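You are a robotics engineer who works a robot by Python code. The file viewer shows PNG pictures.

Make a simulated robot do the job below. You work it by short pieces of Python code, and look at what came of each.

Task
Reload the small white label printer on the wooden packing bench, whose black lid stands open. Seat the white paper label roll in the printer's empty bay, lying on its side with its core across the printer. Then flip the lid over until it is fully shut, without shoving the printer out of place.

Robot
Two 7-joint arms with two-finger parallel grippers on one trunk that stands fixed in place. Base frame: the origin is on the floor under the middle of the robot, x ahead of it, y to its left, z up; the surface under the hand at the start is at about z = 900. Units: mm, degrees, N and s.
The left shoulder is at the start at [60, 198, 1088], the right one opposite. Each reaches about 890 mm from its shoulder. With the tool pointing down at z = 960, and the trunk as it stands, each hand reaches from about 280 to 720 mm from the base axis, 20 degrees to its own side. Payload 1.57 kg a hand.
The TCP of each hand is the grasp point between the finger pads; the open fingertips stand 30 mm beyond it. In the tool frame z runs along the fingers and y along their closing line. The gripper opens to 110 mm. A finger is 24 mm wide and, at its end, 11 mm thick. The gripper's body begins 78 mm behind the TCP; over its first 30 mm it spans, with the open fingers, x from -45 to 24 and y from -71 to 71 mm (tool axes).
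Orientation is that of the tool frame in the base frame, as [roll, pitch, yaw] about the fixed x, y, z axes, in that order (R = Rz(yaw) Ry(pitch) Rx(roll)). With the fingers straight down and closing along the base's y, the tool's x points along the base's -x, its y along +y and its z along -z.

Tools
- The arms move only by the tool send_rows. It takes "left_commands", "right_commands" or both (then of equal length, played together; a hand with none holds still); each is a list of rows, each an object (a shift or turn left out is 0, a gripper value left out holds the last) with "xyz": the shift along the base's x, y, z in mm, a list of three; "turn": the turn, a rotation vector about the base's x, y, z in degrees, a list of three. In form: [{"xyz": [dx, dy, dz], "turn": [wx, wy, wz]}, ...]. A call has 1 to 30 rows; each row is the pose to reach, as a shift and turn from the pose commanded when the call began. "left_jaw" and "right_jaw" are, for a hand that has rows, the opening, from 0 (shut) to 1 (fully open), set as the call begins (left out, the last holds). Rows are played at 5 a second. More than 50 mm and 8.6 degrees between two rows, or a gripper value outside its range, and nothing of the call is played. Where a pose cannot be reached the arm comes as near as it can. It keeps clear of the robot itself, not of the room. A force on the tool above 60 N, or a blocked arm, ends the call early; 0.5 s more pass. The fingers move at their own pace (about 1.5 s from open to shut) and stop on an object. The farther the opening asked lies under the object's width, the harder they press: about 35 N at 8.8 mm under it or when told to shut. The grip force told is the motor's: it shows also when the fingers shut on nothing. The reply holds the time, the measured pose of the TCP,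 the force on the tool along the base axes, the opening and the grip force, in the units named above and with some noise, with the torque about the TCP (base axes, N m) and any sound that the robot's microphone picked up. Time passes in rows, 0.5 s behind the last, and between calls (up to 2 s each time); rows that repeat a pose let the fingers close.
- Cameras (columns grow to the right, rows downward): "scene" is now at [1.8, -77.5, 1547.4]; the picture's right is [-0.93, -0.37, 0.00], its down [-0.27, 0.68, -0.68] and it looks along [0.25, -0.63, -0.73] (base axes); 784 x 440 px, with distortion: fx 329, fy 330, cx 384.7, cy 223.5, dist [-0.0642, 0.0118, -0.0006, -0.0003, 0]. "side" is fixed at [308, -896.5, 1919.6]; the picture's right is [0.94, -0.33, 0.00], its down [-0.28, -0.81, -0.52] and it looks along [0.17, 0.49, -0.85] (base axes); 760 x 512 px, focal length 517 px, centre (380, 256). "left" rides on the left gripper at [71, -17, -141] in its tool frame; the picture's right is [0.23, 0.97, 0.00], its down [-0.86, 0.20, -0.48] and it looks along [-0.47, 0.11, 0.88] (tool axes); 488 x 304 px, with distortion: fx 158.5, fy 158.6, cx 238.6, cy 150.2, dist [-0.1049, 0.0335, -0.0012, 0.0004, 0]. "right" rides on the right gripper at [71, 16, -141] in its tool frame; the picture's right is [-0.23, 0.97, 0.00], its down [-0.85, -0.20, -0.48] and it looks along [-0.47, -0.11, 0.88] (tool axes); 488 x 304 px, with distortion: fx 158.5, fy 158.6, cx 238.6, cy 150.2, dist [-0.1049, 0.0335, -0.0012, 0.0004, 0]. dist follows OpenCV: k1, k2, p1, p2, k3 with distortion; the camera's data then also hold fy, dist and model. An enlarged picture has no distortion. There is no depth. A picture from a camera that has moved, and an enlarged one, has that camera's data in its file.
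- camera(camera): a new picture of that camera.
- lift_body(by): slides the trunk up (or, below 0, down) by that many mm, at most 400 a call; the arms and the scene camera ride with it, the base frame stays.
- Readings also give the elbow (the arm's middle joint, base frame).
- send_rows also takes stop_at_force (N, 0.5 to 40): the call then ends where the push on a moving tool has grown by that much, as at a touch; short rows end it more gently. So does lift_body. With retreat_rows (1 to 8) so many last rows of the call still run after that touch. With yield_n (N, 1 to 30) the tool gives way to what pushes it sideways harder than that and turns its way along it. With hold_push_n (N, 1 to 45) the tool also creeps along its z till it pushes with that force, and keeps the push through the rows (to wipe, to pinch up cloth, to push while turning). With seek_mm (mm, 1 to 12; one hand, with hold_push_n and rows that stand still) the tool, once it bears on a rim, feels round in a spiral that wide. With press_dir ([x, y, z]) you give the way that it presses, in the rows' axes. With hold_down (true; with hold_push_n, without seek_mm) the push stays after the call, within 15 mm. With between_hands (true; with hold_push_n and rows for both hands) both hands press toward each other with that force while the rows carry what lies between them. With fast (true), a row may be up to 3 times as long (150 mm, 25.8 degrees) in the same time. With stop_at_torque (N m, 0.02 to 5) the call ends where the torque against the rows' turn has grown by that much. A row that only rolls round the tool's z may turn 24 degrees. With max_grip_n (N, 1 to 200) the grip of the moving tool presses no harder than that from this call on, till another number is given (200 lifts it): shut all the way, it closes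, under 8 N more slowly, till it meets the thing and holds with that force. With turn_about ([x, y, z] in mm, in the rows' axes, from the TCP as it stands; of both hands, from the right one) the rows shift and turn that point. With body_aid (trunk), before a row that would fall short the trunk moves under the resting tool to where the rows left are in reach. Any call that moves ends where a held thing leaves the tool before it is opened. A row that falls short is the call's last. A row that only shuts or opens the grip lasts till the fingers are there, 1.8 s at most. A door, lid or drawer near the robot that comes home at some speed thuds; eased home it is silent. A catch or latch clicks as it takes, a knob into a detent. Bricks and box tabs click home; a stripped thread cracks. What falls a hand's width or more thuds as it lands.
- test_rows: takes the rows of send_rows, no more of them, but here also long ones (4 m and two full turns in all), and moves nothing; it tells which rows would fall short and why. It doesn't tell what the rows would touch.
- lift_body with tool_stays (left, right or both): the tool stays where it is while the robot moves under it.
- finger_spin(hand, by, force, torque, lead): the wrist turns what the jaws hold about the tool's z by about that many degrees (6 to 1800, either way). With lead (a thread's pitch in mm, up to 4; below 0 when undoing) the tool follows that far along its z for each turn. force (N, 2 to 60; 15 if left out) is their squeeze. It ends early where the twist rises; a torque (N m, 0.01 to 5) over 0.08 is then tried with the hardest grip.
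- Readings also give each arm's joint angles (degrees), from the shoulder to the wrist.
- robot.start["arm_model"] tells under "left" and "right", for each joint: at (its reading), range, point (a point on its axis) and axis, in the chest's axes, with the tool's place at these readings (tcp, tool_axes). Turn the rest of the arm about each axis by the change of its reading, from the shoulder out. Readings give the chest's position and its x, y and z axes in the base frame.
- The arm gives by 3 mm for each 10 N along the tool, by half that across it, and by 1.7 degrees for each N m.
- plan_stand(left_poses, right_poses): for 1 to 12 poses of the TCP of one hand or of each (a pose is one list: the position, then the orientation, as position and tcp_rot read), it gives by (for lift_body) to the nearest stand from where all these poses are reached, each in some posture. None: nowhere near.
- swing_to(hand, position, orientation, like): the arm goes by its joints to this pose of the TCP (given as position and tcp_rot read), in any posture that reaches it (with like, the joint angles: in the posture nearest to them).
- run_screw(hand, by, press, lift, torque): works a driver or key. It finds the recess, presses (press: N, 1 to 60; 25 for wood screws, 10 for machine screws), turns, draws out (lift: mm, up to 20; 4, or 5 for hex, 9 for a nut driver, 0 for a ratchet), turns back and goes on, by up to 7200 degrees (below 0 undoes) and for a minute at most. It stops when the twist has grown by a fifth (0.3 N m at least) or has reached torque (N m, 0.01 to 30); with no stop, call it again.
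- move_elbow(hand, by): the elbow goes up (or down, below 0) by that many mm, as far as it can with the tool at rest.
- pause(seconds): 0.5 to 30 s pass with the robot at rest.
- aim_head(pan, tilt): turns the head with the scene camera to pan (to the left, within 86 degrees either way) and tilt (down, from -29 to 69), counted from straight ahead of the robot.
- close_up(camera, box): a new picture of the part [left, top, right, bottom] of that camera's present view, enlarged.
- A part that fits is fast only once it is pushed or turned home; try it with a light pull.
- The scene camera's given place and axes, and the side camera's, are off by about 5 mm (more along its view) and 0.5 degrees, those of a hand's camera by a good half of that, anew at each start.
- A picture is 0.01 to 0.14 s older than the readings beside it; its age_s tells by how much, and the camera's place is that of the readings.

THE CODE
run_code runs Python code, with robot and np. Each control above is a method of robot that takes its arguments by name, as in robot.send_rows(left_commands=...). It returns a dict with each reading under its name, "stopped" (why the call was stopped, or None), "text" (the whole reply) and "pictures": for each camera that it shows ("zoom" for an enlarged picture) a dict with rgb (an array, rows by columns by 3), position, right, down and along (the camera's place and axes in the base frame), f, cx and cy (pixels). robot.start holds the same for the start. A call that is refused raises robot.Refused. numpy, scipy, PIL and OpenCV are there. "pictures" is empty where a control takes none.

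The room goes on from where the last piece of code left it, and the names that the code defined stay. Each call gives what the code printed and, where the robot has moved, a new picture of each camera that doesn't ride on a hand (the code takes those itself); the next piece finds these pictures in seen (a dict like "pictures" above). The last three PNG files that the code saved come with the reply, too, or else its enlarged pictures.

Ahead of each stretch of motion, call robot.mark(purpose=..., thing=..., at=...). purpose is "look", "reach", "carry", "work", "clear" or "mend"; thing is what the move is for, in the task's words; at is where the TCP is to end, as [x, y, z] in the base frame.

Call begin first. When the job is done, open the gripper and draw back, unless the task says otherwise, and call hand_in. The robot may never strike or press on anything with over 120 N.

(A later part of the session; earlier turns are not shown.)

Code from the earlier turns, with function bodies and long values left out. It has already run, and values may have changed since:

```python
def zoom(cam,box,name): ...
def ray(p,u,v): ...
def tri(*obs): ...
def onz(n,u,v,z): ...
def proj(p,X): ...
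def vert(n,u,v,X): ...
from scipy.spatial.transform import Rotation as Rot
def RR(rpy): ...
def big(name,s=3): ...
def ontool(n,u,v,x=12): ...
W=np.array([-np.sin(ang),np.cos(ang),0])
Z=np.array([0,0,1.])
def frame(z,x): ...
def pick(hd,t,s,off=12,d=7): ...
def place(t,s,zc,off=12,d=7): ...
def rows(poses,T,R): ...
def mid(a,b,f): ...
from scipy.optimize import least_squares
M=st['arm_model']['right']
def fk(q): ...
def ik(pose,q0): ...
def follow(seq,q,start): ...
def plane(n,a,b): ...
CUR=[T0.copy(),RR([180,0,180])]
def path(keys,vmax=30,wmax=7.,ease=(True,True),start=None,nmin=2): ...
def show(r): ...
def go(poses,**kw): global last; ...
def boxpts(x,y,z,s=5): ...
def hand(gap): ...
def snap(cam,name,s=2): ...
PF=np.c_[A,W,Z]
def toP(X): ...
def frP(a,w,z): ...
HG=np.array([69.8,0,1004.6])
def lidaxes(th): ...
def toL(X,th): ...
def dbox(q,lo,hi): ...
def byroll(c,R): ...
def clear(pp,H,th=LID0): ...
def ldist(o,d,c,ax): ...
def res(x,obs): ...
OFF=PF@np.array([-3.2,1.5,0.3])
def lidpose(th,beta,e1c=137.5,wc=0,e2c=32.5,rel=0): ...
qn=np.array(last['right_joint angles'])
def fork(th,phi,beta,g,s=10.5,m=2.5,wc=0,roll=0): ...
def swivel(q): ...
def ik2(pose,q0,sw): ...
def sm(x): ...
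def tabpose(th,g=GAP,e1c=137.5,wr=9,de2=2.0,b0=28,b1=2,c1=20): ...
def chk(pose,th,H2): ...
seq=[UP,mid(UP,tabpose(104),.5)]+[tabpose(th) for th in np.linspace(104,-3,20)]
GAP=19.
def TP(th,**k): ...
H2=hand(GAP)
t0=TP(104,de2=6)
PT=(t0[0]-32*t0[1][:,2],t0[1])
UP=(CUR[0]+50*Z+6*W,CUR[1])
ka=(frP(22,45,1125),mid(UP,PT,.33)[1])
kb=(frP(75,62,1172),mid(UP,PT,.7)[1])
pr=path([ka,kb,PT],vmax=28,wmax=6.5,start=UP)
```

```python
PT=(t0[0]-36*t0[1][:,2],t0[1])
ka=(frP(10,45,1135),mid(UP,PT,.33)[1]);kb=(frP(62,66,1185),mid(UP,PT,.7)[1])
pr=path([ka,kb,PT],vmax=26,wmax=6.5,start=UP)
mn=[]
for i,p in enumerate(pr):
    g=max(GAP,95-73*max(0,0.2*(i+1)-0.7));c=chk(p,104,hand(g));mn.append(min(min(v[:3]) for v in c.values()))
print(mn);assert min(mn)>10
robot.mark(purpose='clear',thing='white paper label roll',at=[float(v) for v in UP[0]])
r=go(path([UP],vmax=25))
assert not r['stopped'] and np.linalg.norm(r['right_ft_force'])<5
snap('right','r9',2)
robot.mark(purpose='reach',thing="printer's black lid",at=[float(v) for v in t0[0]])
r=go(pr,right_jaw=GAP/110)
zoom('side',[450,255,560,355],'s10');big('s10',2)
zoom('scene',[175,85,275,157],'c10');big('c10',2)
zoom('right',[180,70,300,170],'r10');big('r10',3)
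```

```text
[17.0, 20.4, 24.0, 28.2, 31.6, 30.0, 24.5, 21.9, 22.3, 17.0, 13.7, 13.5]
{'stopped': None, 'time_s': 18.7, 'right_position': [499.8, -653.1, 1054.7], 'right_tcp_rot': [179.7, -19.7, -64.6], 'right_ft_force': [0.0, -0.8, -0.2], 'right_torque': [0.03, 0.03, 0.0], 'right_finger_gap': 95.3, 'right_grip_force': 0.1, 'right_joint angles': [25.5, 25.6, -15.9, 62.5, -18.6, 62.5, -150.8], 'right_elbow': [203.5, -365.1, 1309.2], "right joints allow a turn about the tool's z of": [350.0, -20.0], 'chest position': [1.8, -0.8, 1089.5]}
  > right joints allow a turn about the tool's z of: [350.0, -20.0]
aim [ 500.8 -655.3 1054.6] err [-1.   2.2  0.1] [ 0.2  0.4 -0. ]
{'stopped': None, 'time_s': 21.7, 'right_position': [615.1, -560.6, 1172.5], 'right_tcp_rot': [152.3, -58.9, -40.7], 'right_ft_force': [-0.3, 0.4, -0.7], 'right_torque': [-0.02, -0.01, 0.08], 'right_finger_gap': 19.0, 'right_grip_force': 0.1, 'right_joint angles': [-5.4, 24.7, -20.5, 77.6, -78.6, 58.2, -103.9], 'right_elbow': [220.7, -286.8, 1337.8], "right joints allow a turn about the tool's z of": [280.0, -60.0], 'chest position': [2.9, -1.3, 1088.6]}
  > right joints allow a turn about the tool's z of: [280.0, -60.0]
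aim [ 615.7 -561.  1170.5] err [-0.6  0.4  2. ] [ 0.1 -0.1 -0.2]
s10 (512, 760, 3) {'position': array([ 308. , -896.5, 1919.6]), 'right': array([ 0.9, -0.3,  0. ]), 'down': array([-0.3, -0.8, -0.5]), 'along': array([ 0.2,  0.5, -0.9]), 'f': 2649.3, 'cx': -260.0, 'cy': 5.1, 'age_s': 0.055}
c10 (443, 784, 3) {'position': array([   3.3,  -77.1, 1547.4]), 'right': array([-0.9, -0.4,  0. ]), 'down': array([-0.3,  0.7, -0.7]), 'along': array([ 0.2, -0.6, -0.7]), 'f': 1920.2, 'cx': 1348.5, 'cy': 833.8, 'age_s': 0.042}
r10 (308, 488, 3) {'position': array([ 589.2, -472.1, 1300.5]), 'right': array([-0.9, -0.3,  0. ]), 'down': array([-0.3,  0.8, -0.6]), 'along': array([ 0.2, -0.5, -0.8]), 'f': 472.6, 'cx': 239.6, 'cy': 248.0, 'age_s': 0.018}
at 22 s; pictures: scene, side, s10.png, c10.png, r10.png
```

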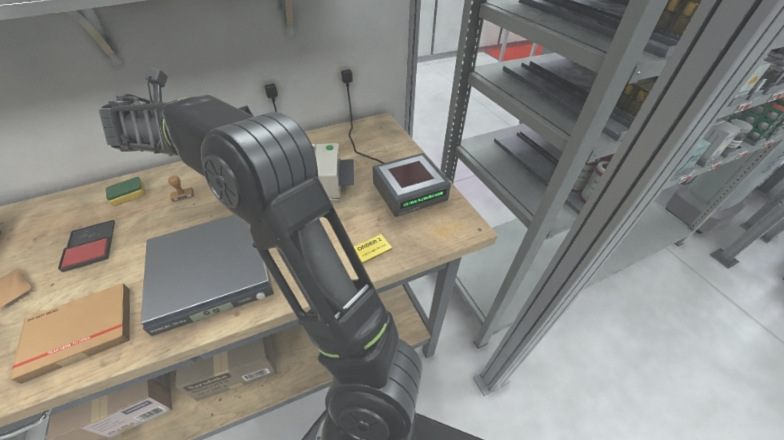

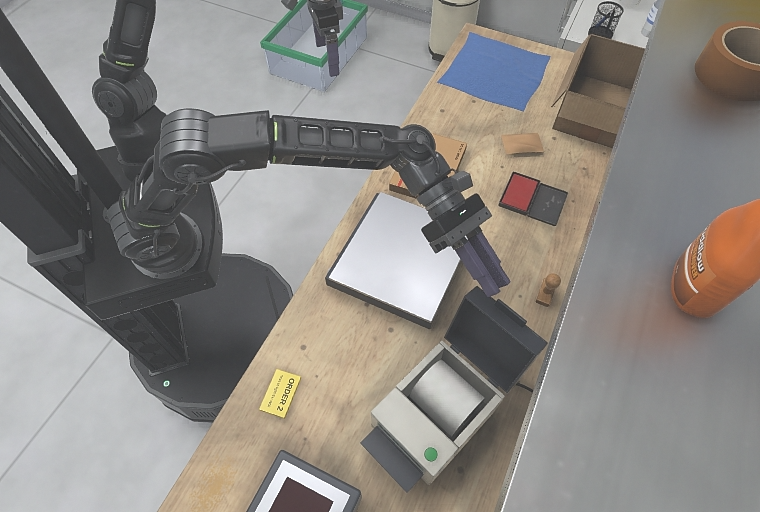

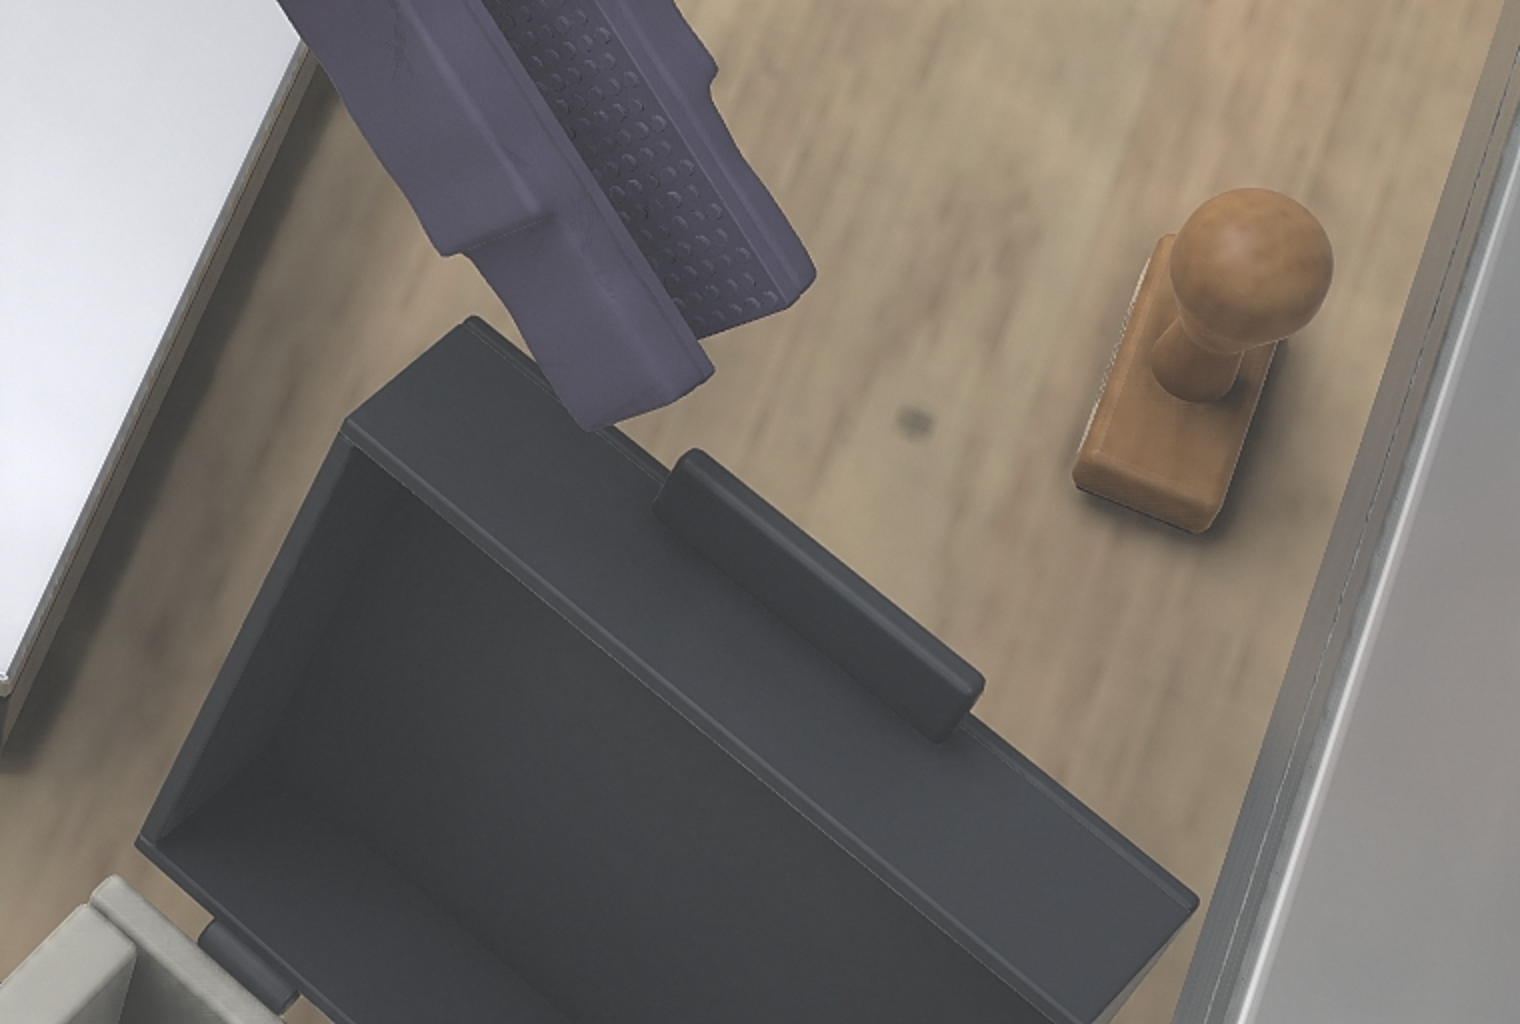

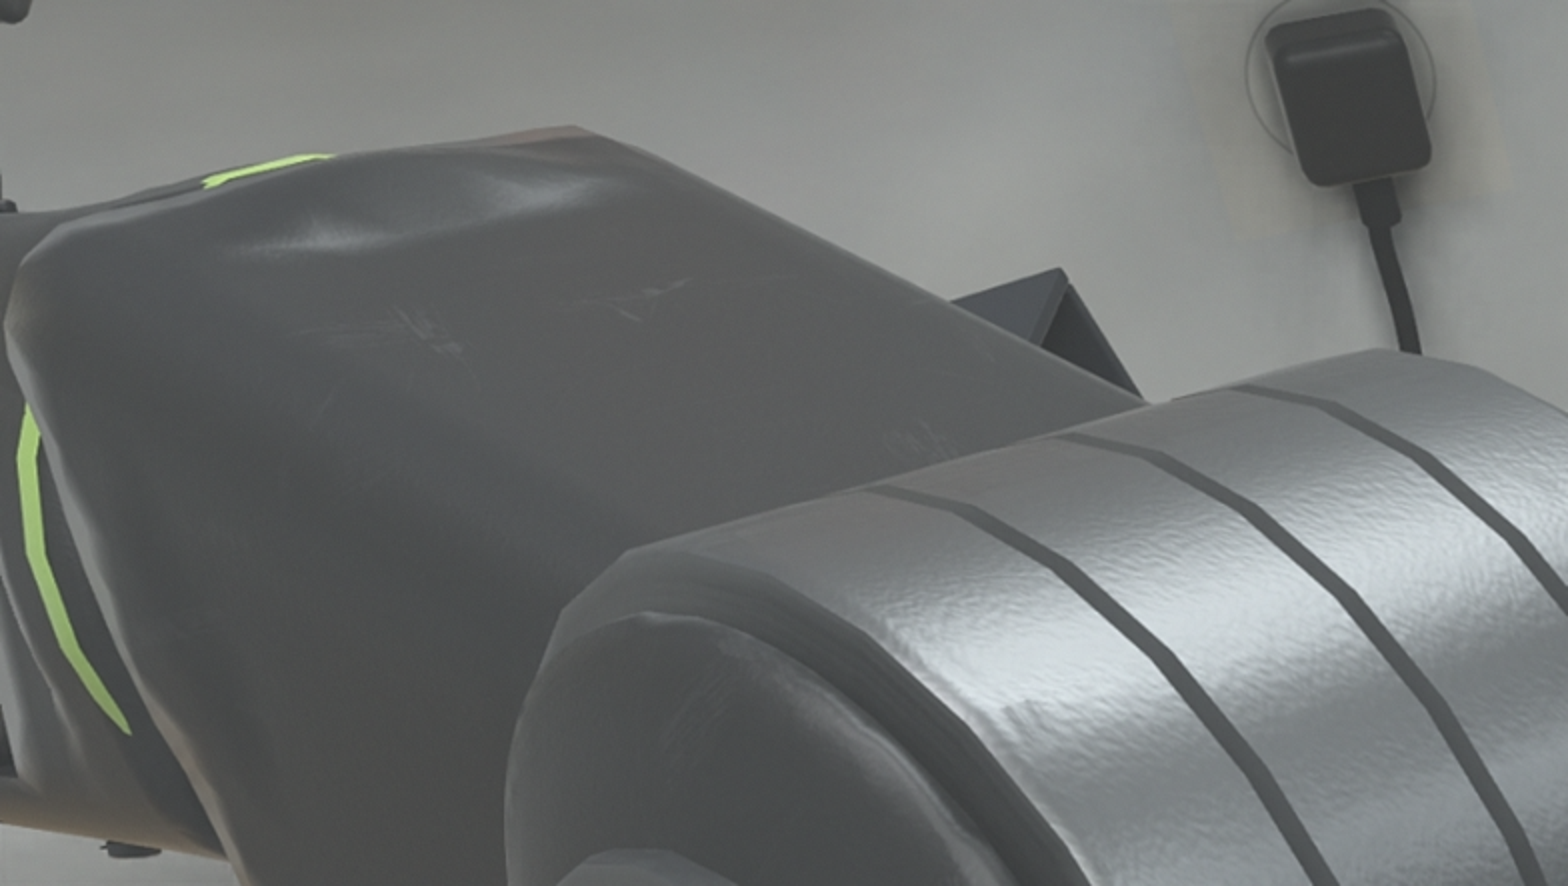

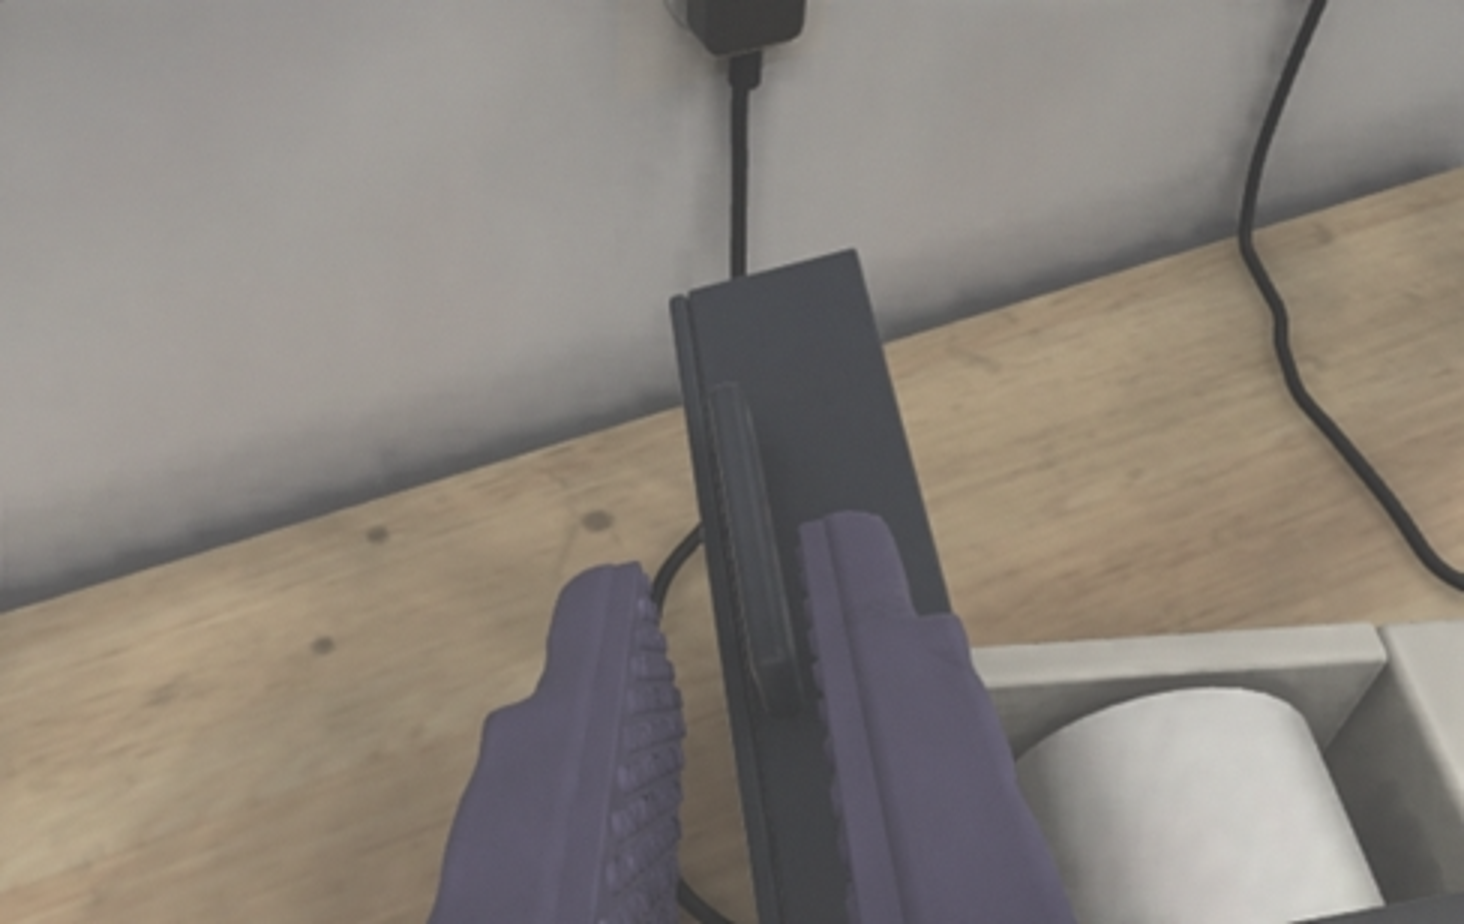

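```python
fr=tri(('s10',789/2,306/2),('r10',639/3,562/3));ff=tri(('s10',714/2,371/2),('r10',800/3,525/3))
print('rear',toL(fr[0],104),fr[1],'planned',toL(PT[0]+PT[1]@[11,-9.5,30]-OFF,104))
print('front',toL(ff[0],104),ff[1],'planned',toL(PT[0]+PT[1]@[11,9.5,30]-OFF,104))
for n,a,b in [('tab near',(691,455),(772,660)),('tab far',(980,684),(724,386)),('lid far top',(1198,902),(672,298))]:
    t=tri(('s10',a[0]/2,a[1]/2),('r10',b[0]/3,b[1]/3));print(n,toL(t[0],104),t[1])
t=tri(('sp',560,190),('r10',856/3,250/3));print('rim far',toL(t[0],104),t[1])
```

```text
rear [175.8  33.8  38.8] [4.1, 4.1] planned [174.3  30.2  41.5]
front [176.1  34.   17.7] [3.9, 3.9] planned [174.3  30.2  22.5]
tab near [148.1  32.6  26. ] [3.9, 3.9]
tab far [147.2 -25.5  27. ] [4.3, 4.3]
lid far top [130.1 -71.3  35.6] [4.2, 4.2]
rim far [131.1 -70.6  -1. ] [3.8, 3.8]
at 22 s; pictures: none, as the robot has not moved
```

```python
OFF=PF@np.array([-3.6,1.5,-0.8])
t0=TP(104,de2=3)
r=go(path([t0],vmax=18))
zoom('side',[450,265,560,365],'s11');big('s11',2)
zoom('right',[180,70,300,170],'r11');big('r11',3)
```

```text
{'stopped': None, 'time_s': 22.9, 'right_position': [621.8, -592.2, 1153.2], 'right_tcp_rot': [152.2, -58.8, -40.6], 'right_ft_force': [0.4, 0.4, 0.2], 'right_torque': [0.02, 0.0, 0.02], 'right_finger_gap': 19.0, 'right_grip_force': 0.0, 'right_joint angles': [0.4, 27.3, -18.6, 74.6, -79.0, 54.7, -104.5], 'right_elbow': [230.7, -301.2, 1328.6], "right joints allow a turn about the tool's z of": [280.0, -60.0], 'chest position': [3.0, -1.5, 1088.6]}
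  > right joints allow a turn about the tool's z of: [280.0, -60.0]
aim [ 622.6 -592.9 1153.7] err [-0.8  0.7 -0.5] [ 0.2  0.1 -0.2]
s11 (512, 760, 3) {'position': array([ 308. , -896.5, 1919.6]), 'right': array([ 0.9, -0.3,  0. ]), 'down': array([-0.3, -0.8, -0.5]), 'along': array([ 0.2,  0.5, -0.9]), 'f': 2649.3, 'cx': -260.0, 'cy': -46.1, 'age_s': 0.041}
r11 (308, 488, 3) {'position': array([ 596.7, -503.3, 1281.1]), 'right': array([-0.9, -0.3,  0. ]), 'down': array([-0.3,  0.8, -0.6]), 'along': array([ 0.2, -0.5, -0.8]), 'f': 472.6, 'cx': 239.6, 'cy': 248.0, 'age_s': 0.037}
at 23 s; pictures: scene, side, s11.png, r11.png
```

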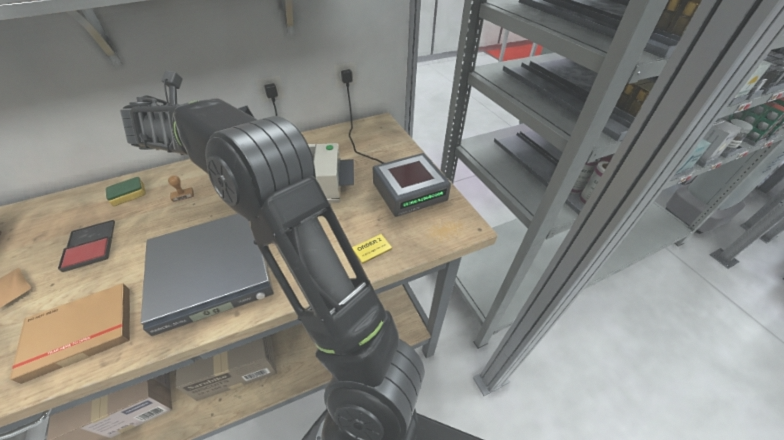

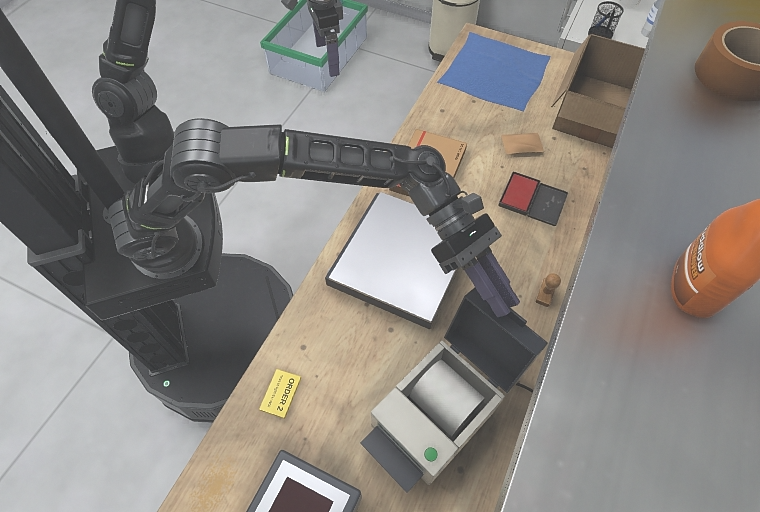

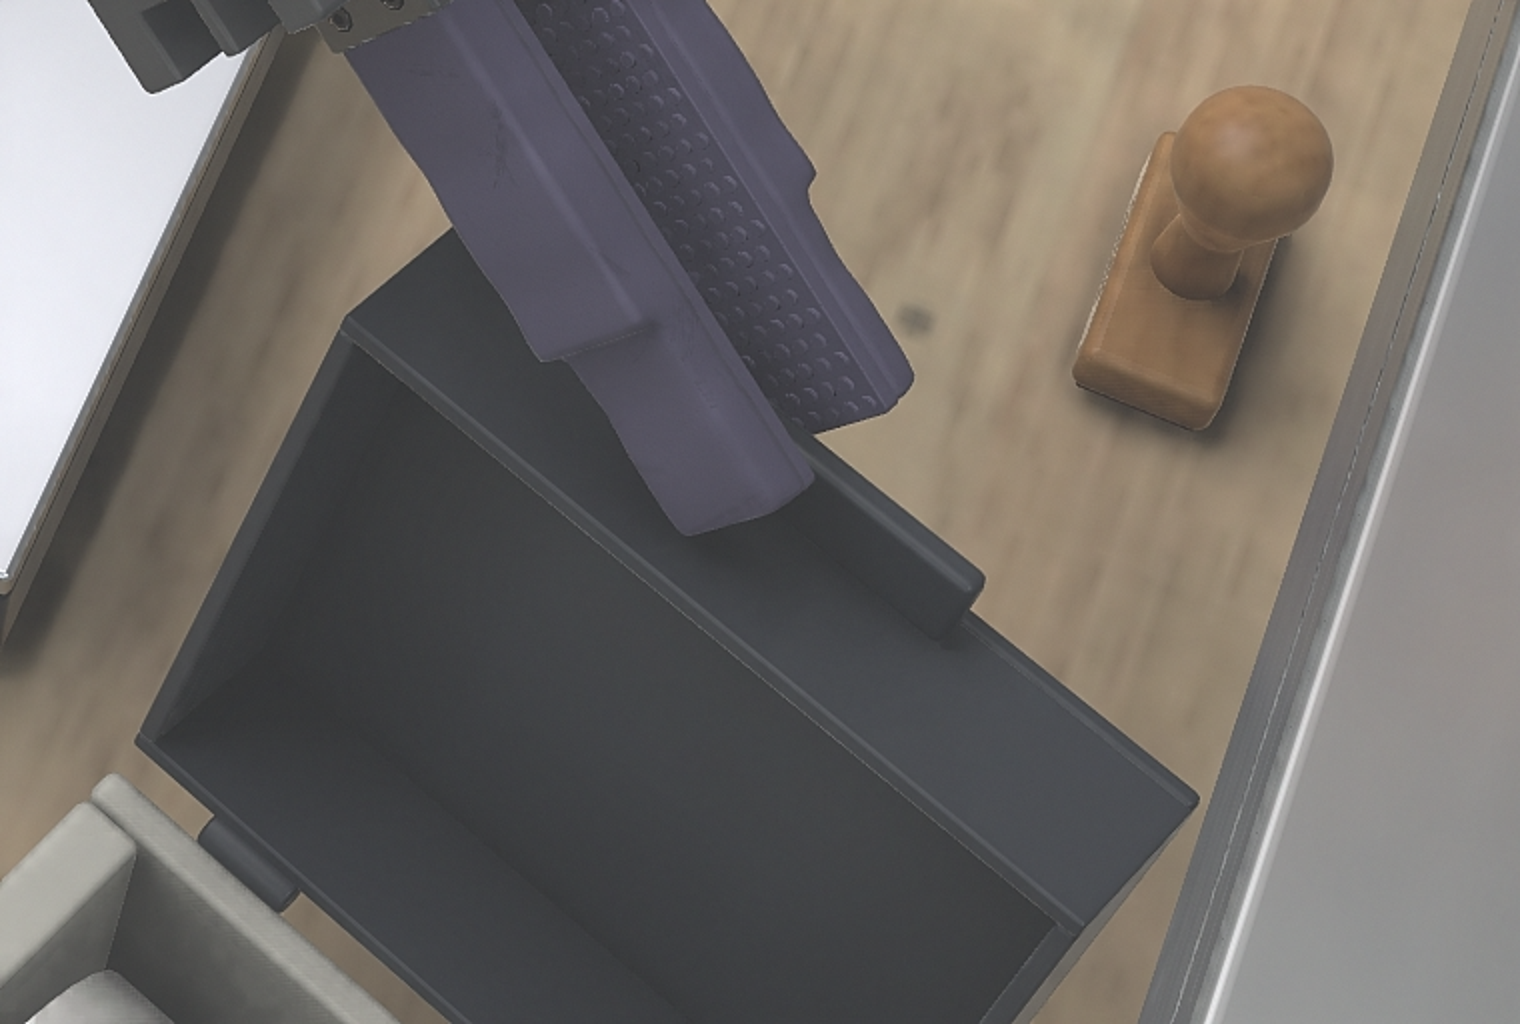

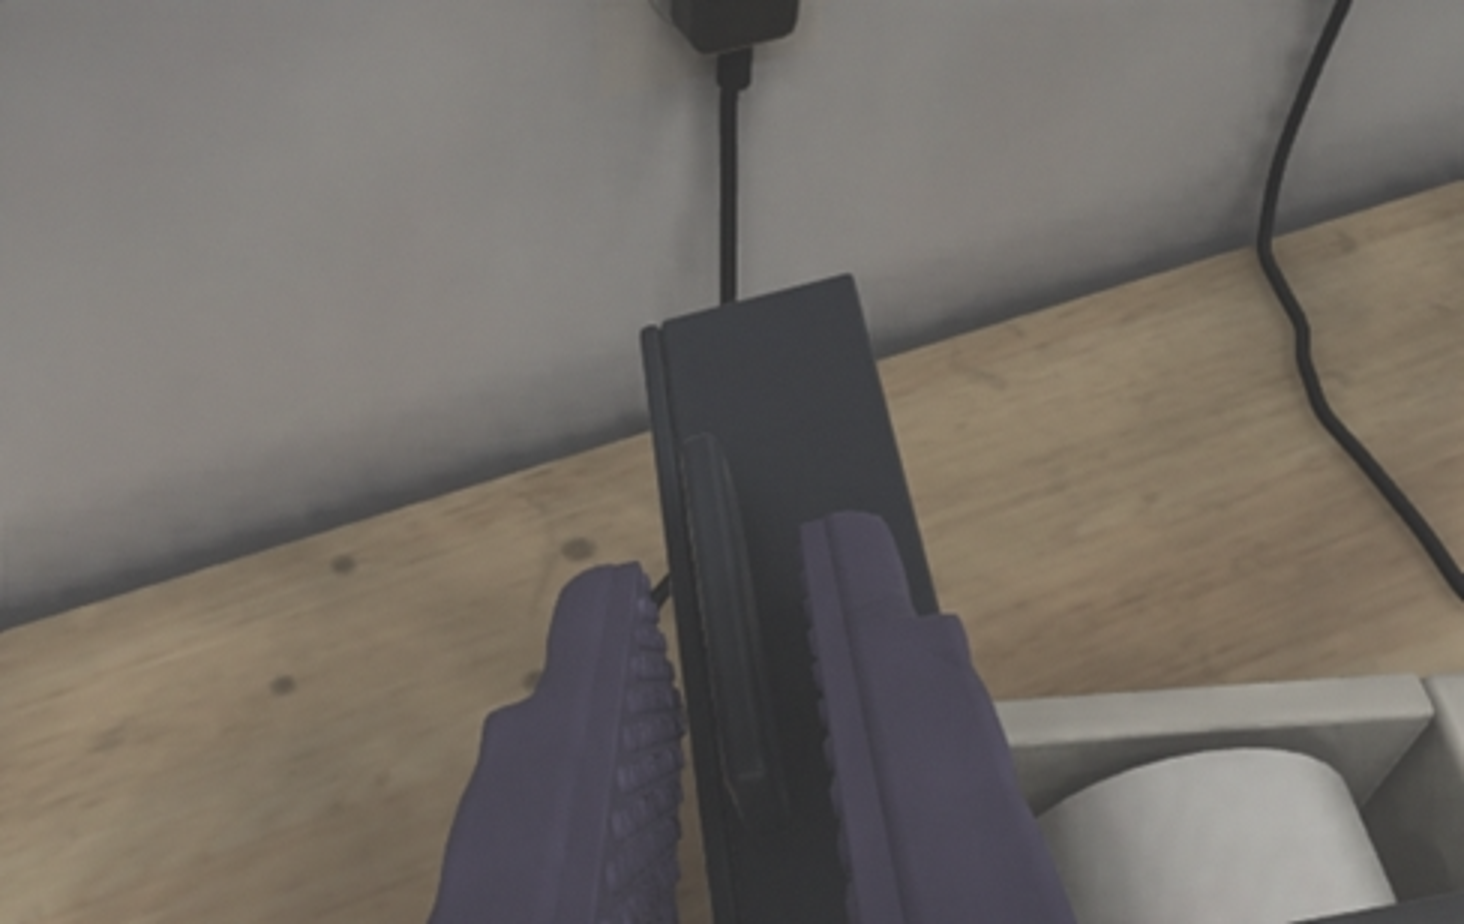

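```python
w=np.r_[.35,.65,np.ones(19),.65,.35];ths=104-94*np.cumsum(w)/w.sum()
pa=[TP(t,e1c=138) for t in ths]
t=robot.test_rows(right_commands=rows(pa+[TP(4),TP(-3)],*CUR))['text'];print(t);assert 'every row' in t
robot.mark(purpose='work',thing="printer's black lid",at=[float(v) for v in TP(-1)[0]])
r=go(pa)
zoom('side',[340,310,530,480],'s12');big('s12',2)
zoom('right',[120,50,360,220],'r12');big('r12',3)
```

```text
every row is in reach
{'stopped': None, 'time_s': 28.7, 'right_position': [429.6, -673.3, 1070.3], 'right_tcp_rot': [-112.5, -9.8, -154.3], 'right_ft_force': [0.4, -0.3, -0.5], 'right_torque': [0.04, -0.01, -0.01], 'right_finger_gap': 19.5, 'right_grip_force': 0.2, 'right_joint angles': [8.9, 4.4, -30.2, 117.7, -127.0, 39.5, 31.1], 'right_elbow': [112.4, -330.1, 1368.4], "right joints allow a turn about the tool's z of": [140.0, -200.0], 'chest position': [1.7, -0.4, 1088.3]}
  > right joints allow a turn about the tool's z of: [140.0, -200.0]
aim [ 430.3 -672.6 1069.3] err [-0.7 -0.7  1. ] [-0.1  0.  -0.2]
s12 (512, 760, 3) {'position': array([ 308. , -896.5, 1919.6]), 'right': array([ 0.9, -0.3,  0. ]), 'down': array([-0.3, -0.8, -0.5]), 'along': array([ 0.2,  0.5, -0.9]), 'f': 1558.4, 'cx': 214.4, 'cy': -162.6, 'age_s': 0.066}
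r12 (308, 488, 3) {'position': array([ 313.3, -578.1, 1119.3]), 'right': array([-0.1,  0.4, -0.9]), 'down': array([0.7, 0.7, 0.2]), 'along': array([ 0.7, -0.6, -0.3]), 'f': 267.0, 'cx': 241.6, 'cy': 181.8, 'age_s': 0.029}
at 29 s; pictures: scene, side, s12.png, r12.png
```

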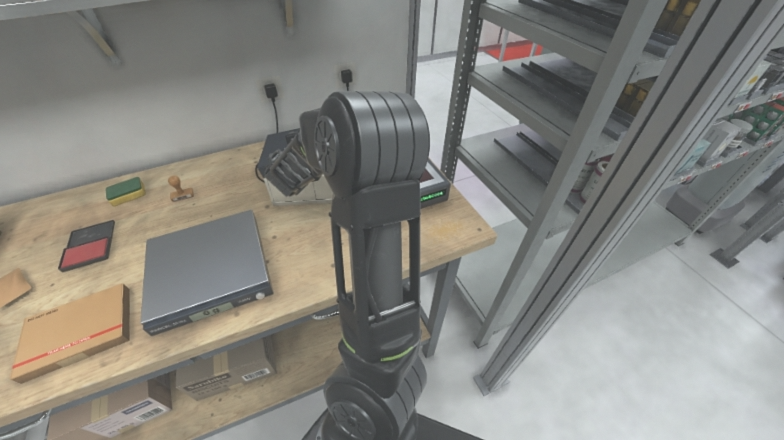

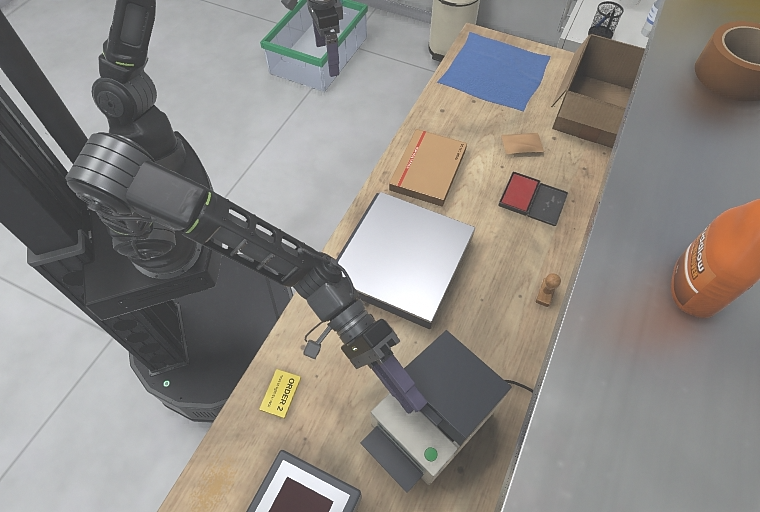

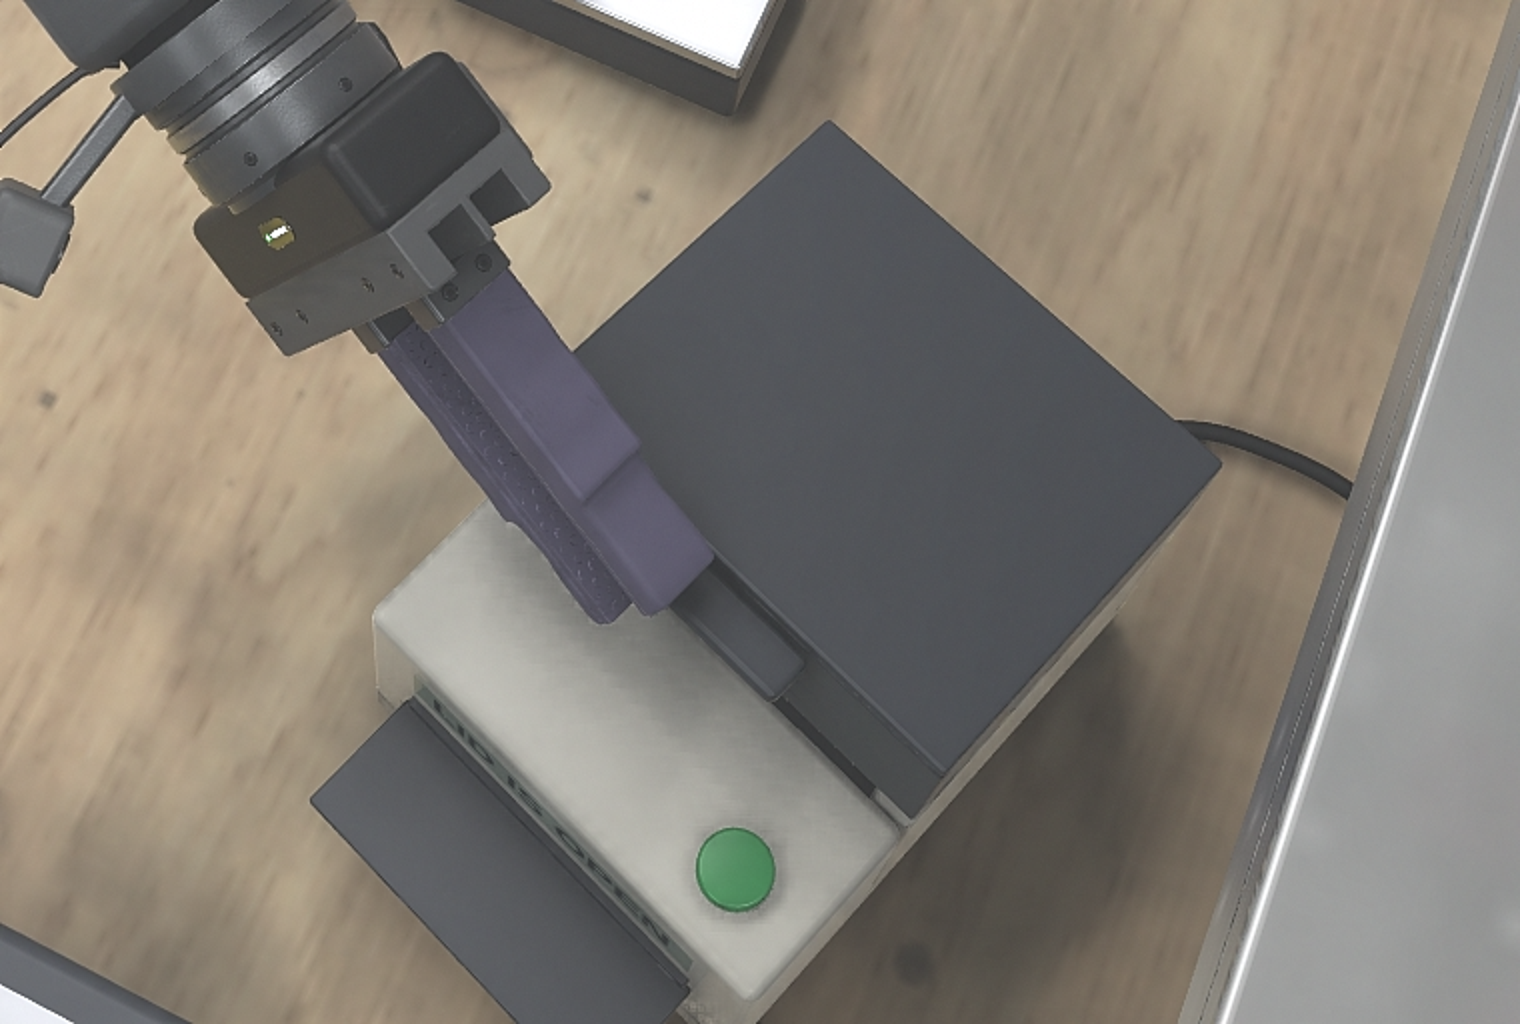

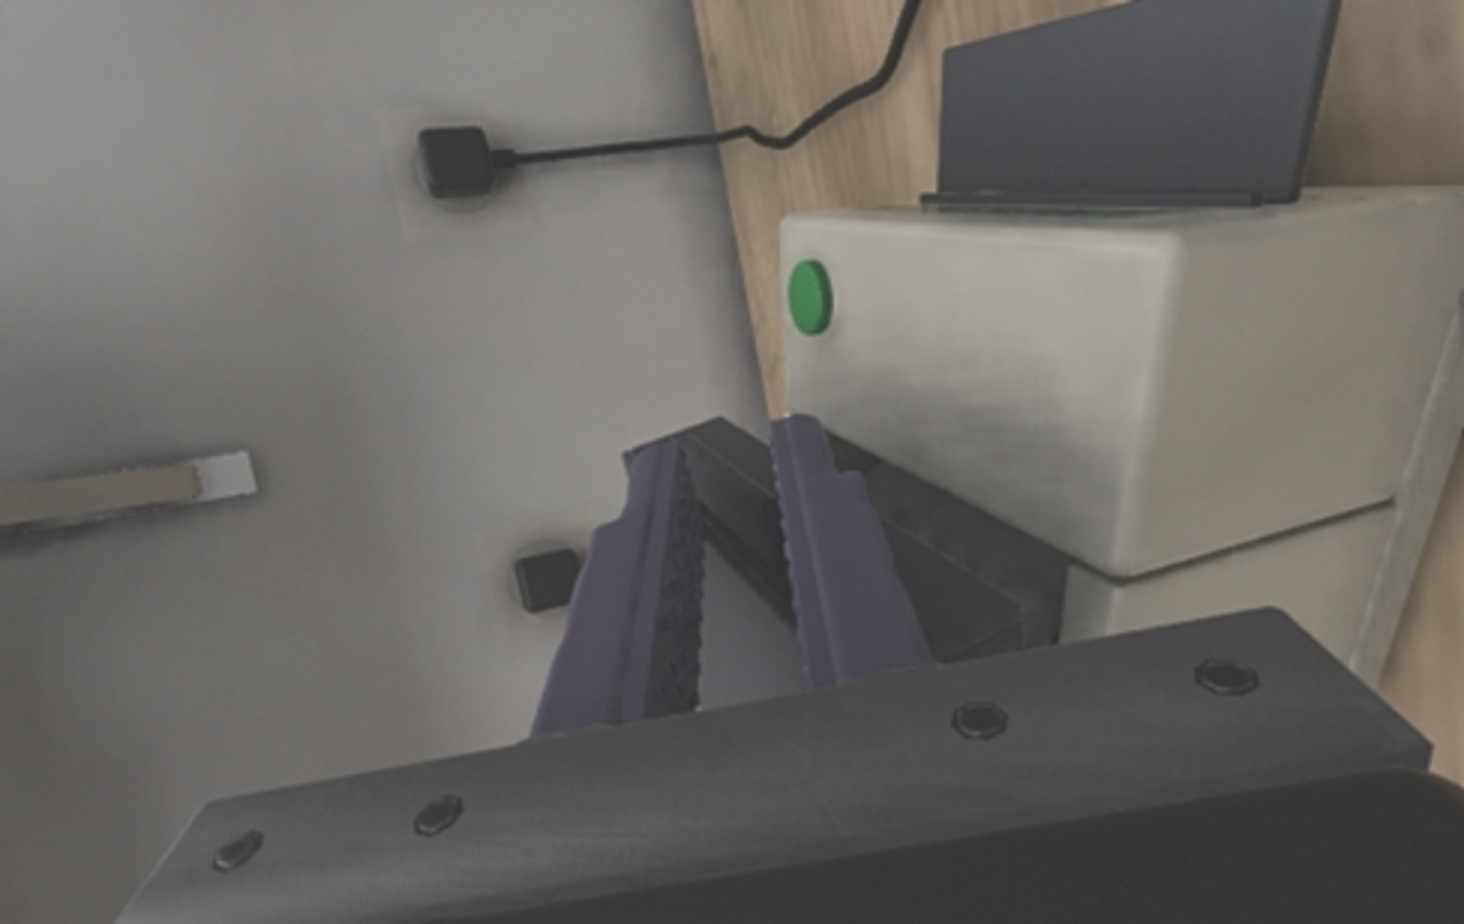

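```python
pa=[TP(t,e1c=138) for t in (8.3,6.5,4.8,3.2,1.9,0.8,-0.1,-1,-1.8,-2.5,-3.2)]
r=go(pa,stop_at_force=6)
print(toP(np.array(r['right_position'])),toP(TP(0,e1c=138)[0]))
zoom('side',[340,310,530,480],'s13');big('s13',2)
zoom('right',[120,50,360,220],'r13');big('r13',3)
```

```text
{'stopped': None, 'time_s': 31.1, 'right_position': [417.8, -676.4, 1039.6], 'right_tcp_rot': [-112.7, 3.0, -154.4], 'right_ft_force': [0.8, -1.1, 3.1], 'right_torque': [-0.12, -0.07, 0.02], 'right_finger_gap': 19.6, 'right_grip_force': 1.3, 'right_joint angles': [13.7, 5.6, -31.1, 120.8, -143.1, 35.4, 57.8], 'right_elbow': [112.8, -334.0, 1361.6], "right joints allow a turn about the tool's z of": [110.0, -270.0], 'chest position': [1.5, -0.2, 1088.4]}
  > right joints allow a turn about the tool's z of: [110.0, -270.0]
  > heard: thud
aim [ 420.4 -677.1 1035.9] err [-2.6  0.7  3.7] [-0.4  0.1  0.3]
[ -87.3   43.6 1039.6] [ -83.3   41.8 1044.3]
s13 (512, 760, 3) {'position': array([ 308. , -896.5, 1919.6]), 'right': array([ 0.9, -0.3,  0. ]), 'down': array([-0.3, -0.8, -0.5]), 'along': array([ 0.2,  0.5, -0.9]), 'f': 1558.4, 'cx': 214.4, 'cy': -162.6, 'age_s': 0.054}
r13 (308, 488, 3) {'position': array([ 295.8, -584.4, 1072.5]), 'right': array([ 0.1,  0.5, -0.9]), 'down': array([0.6, 0.7, 0.4]), 'along': array([ 0.8, -0.6, -0.2]), 'f': 267.0, 'cx': 241.6, 'cy': 181.8, 'age_s': 0.016}
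at 31 s; pictures: scene, side, s13.png, r13.png
```

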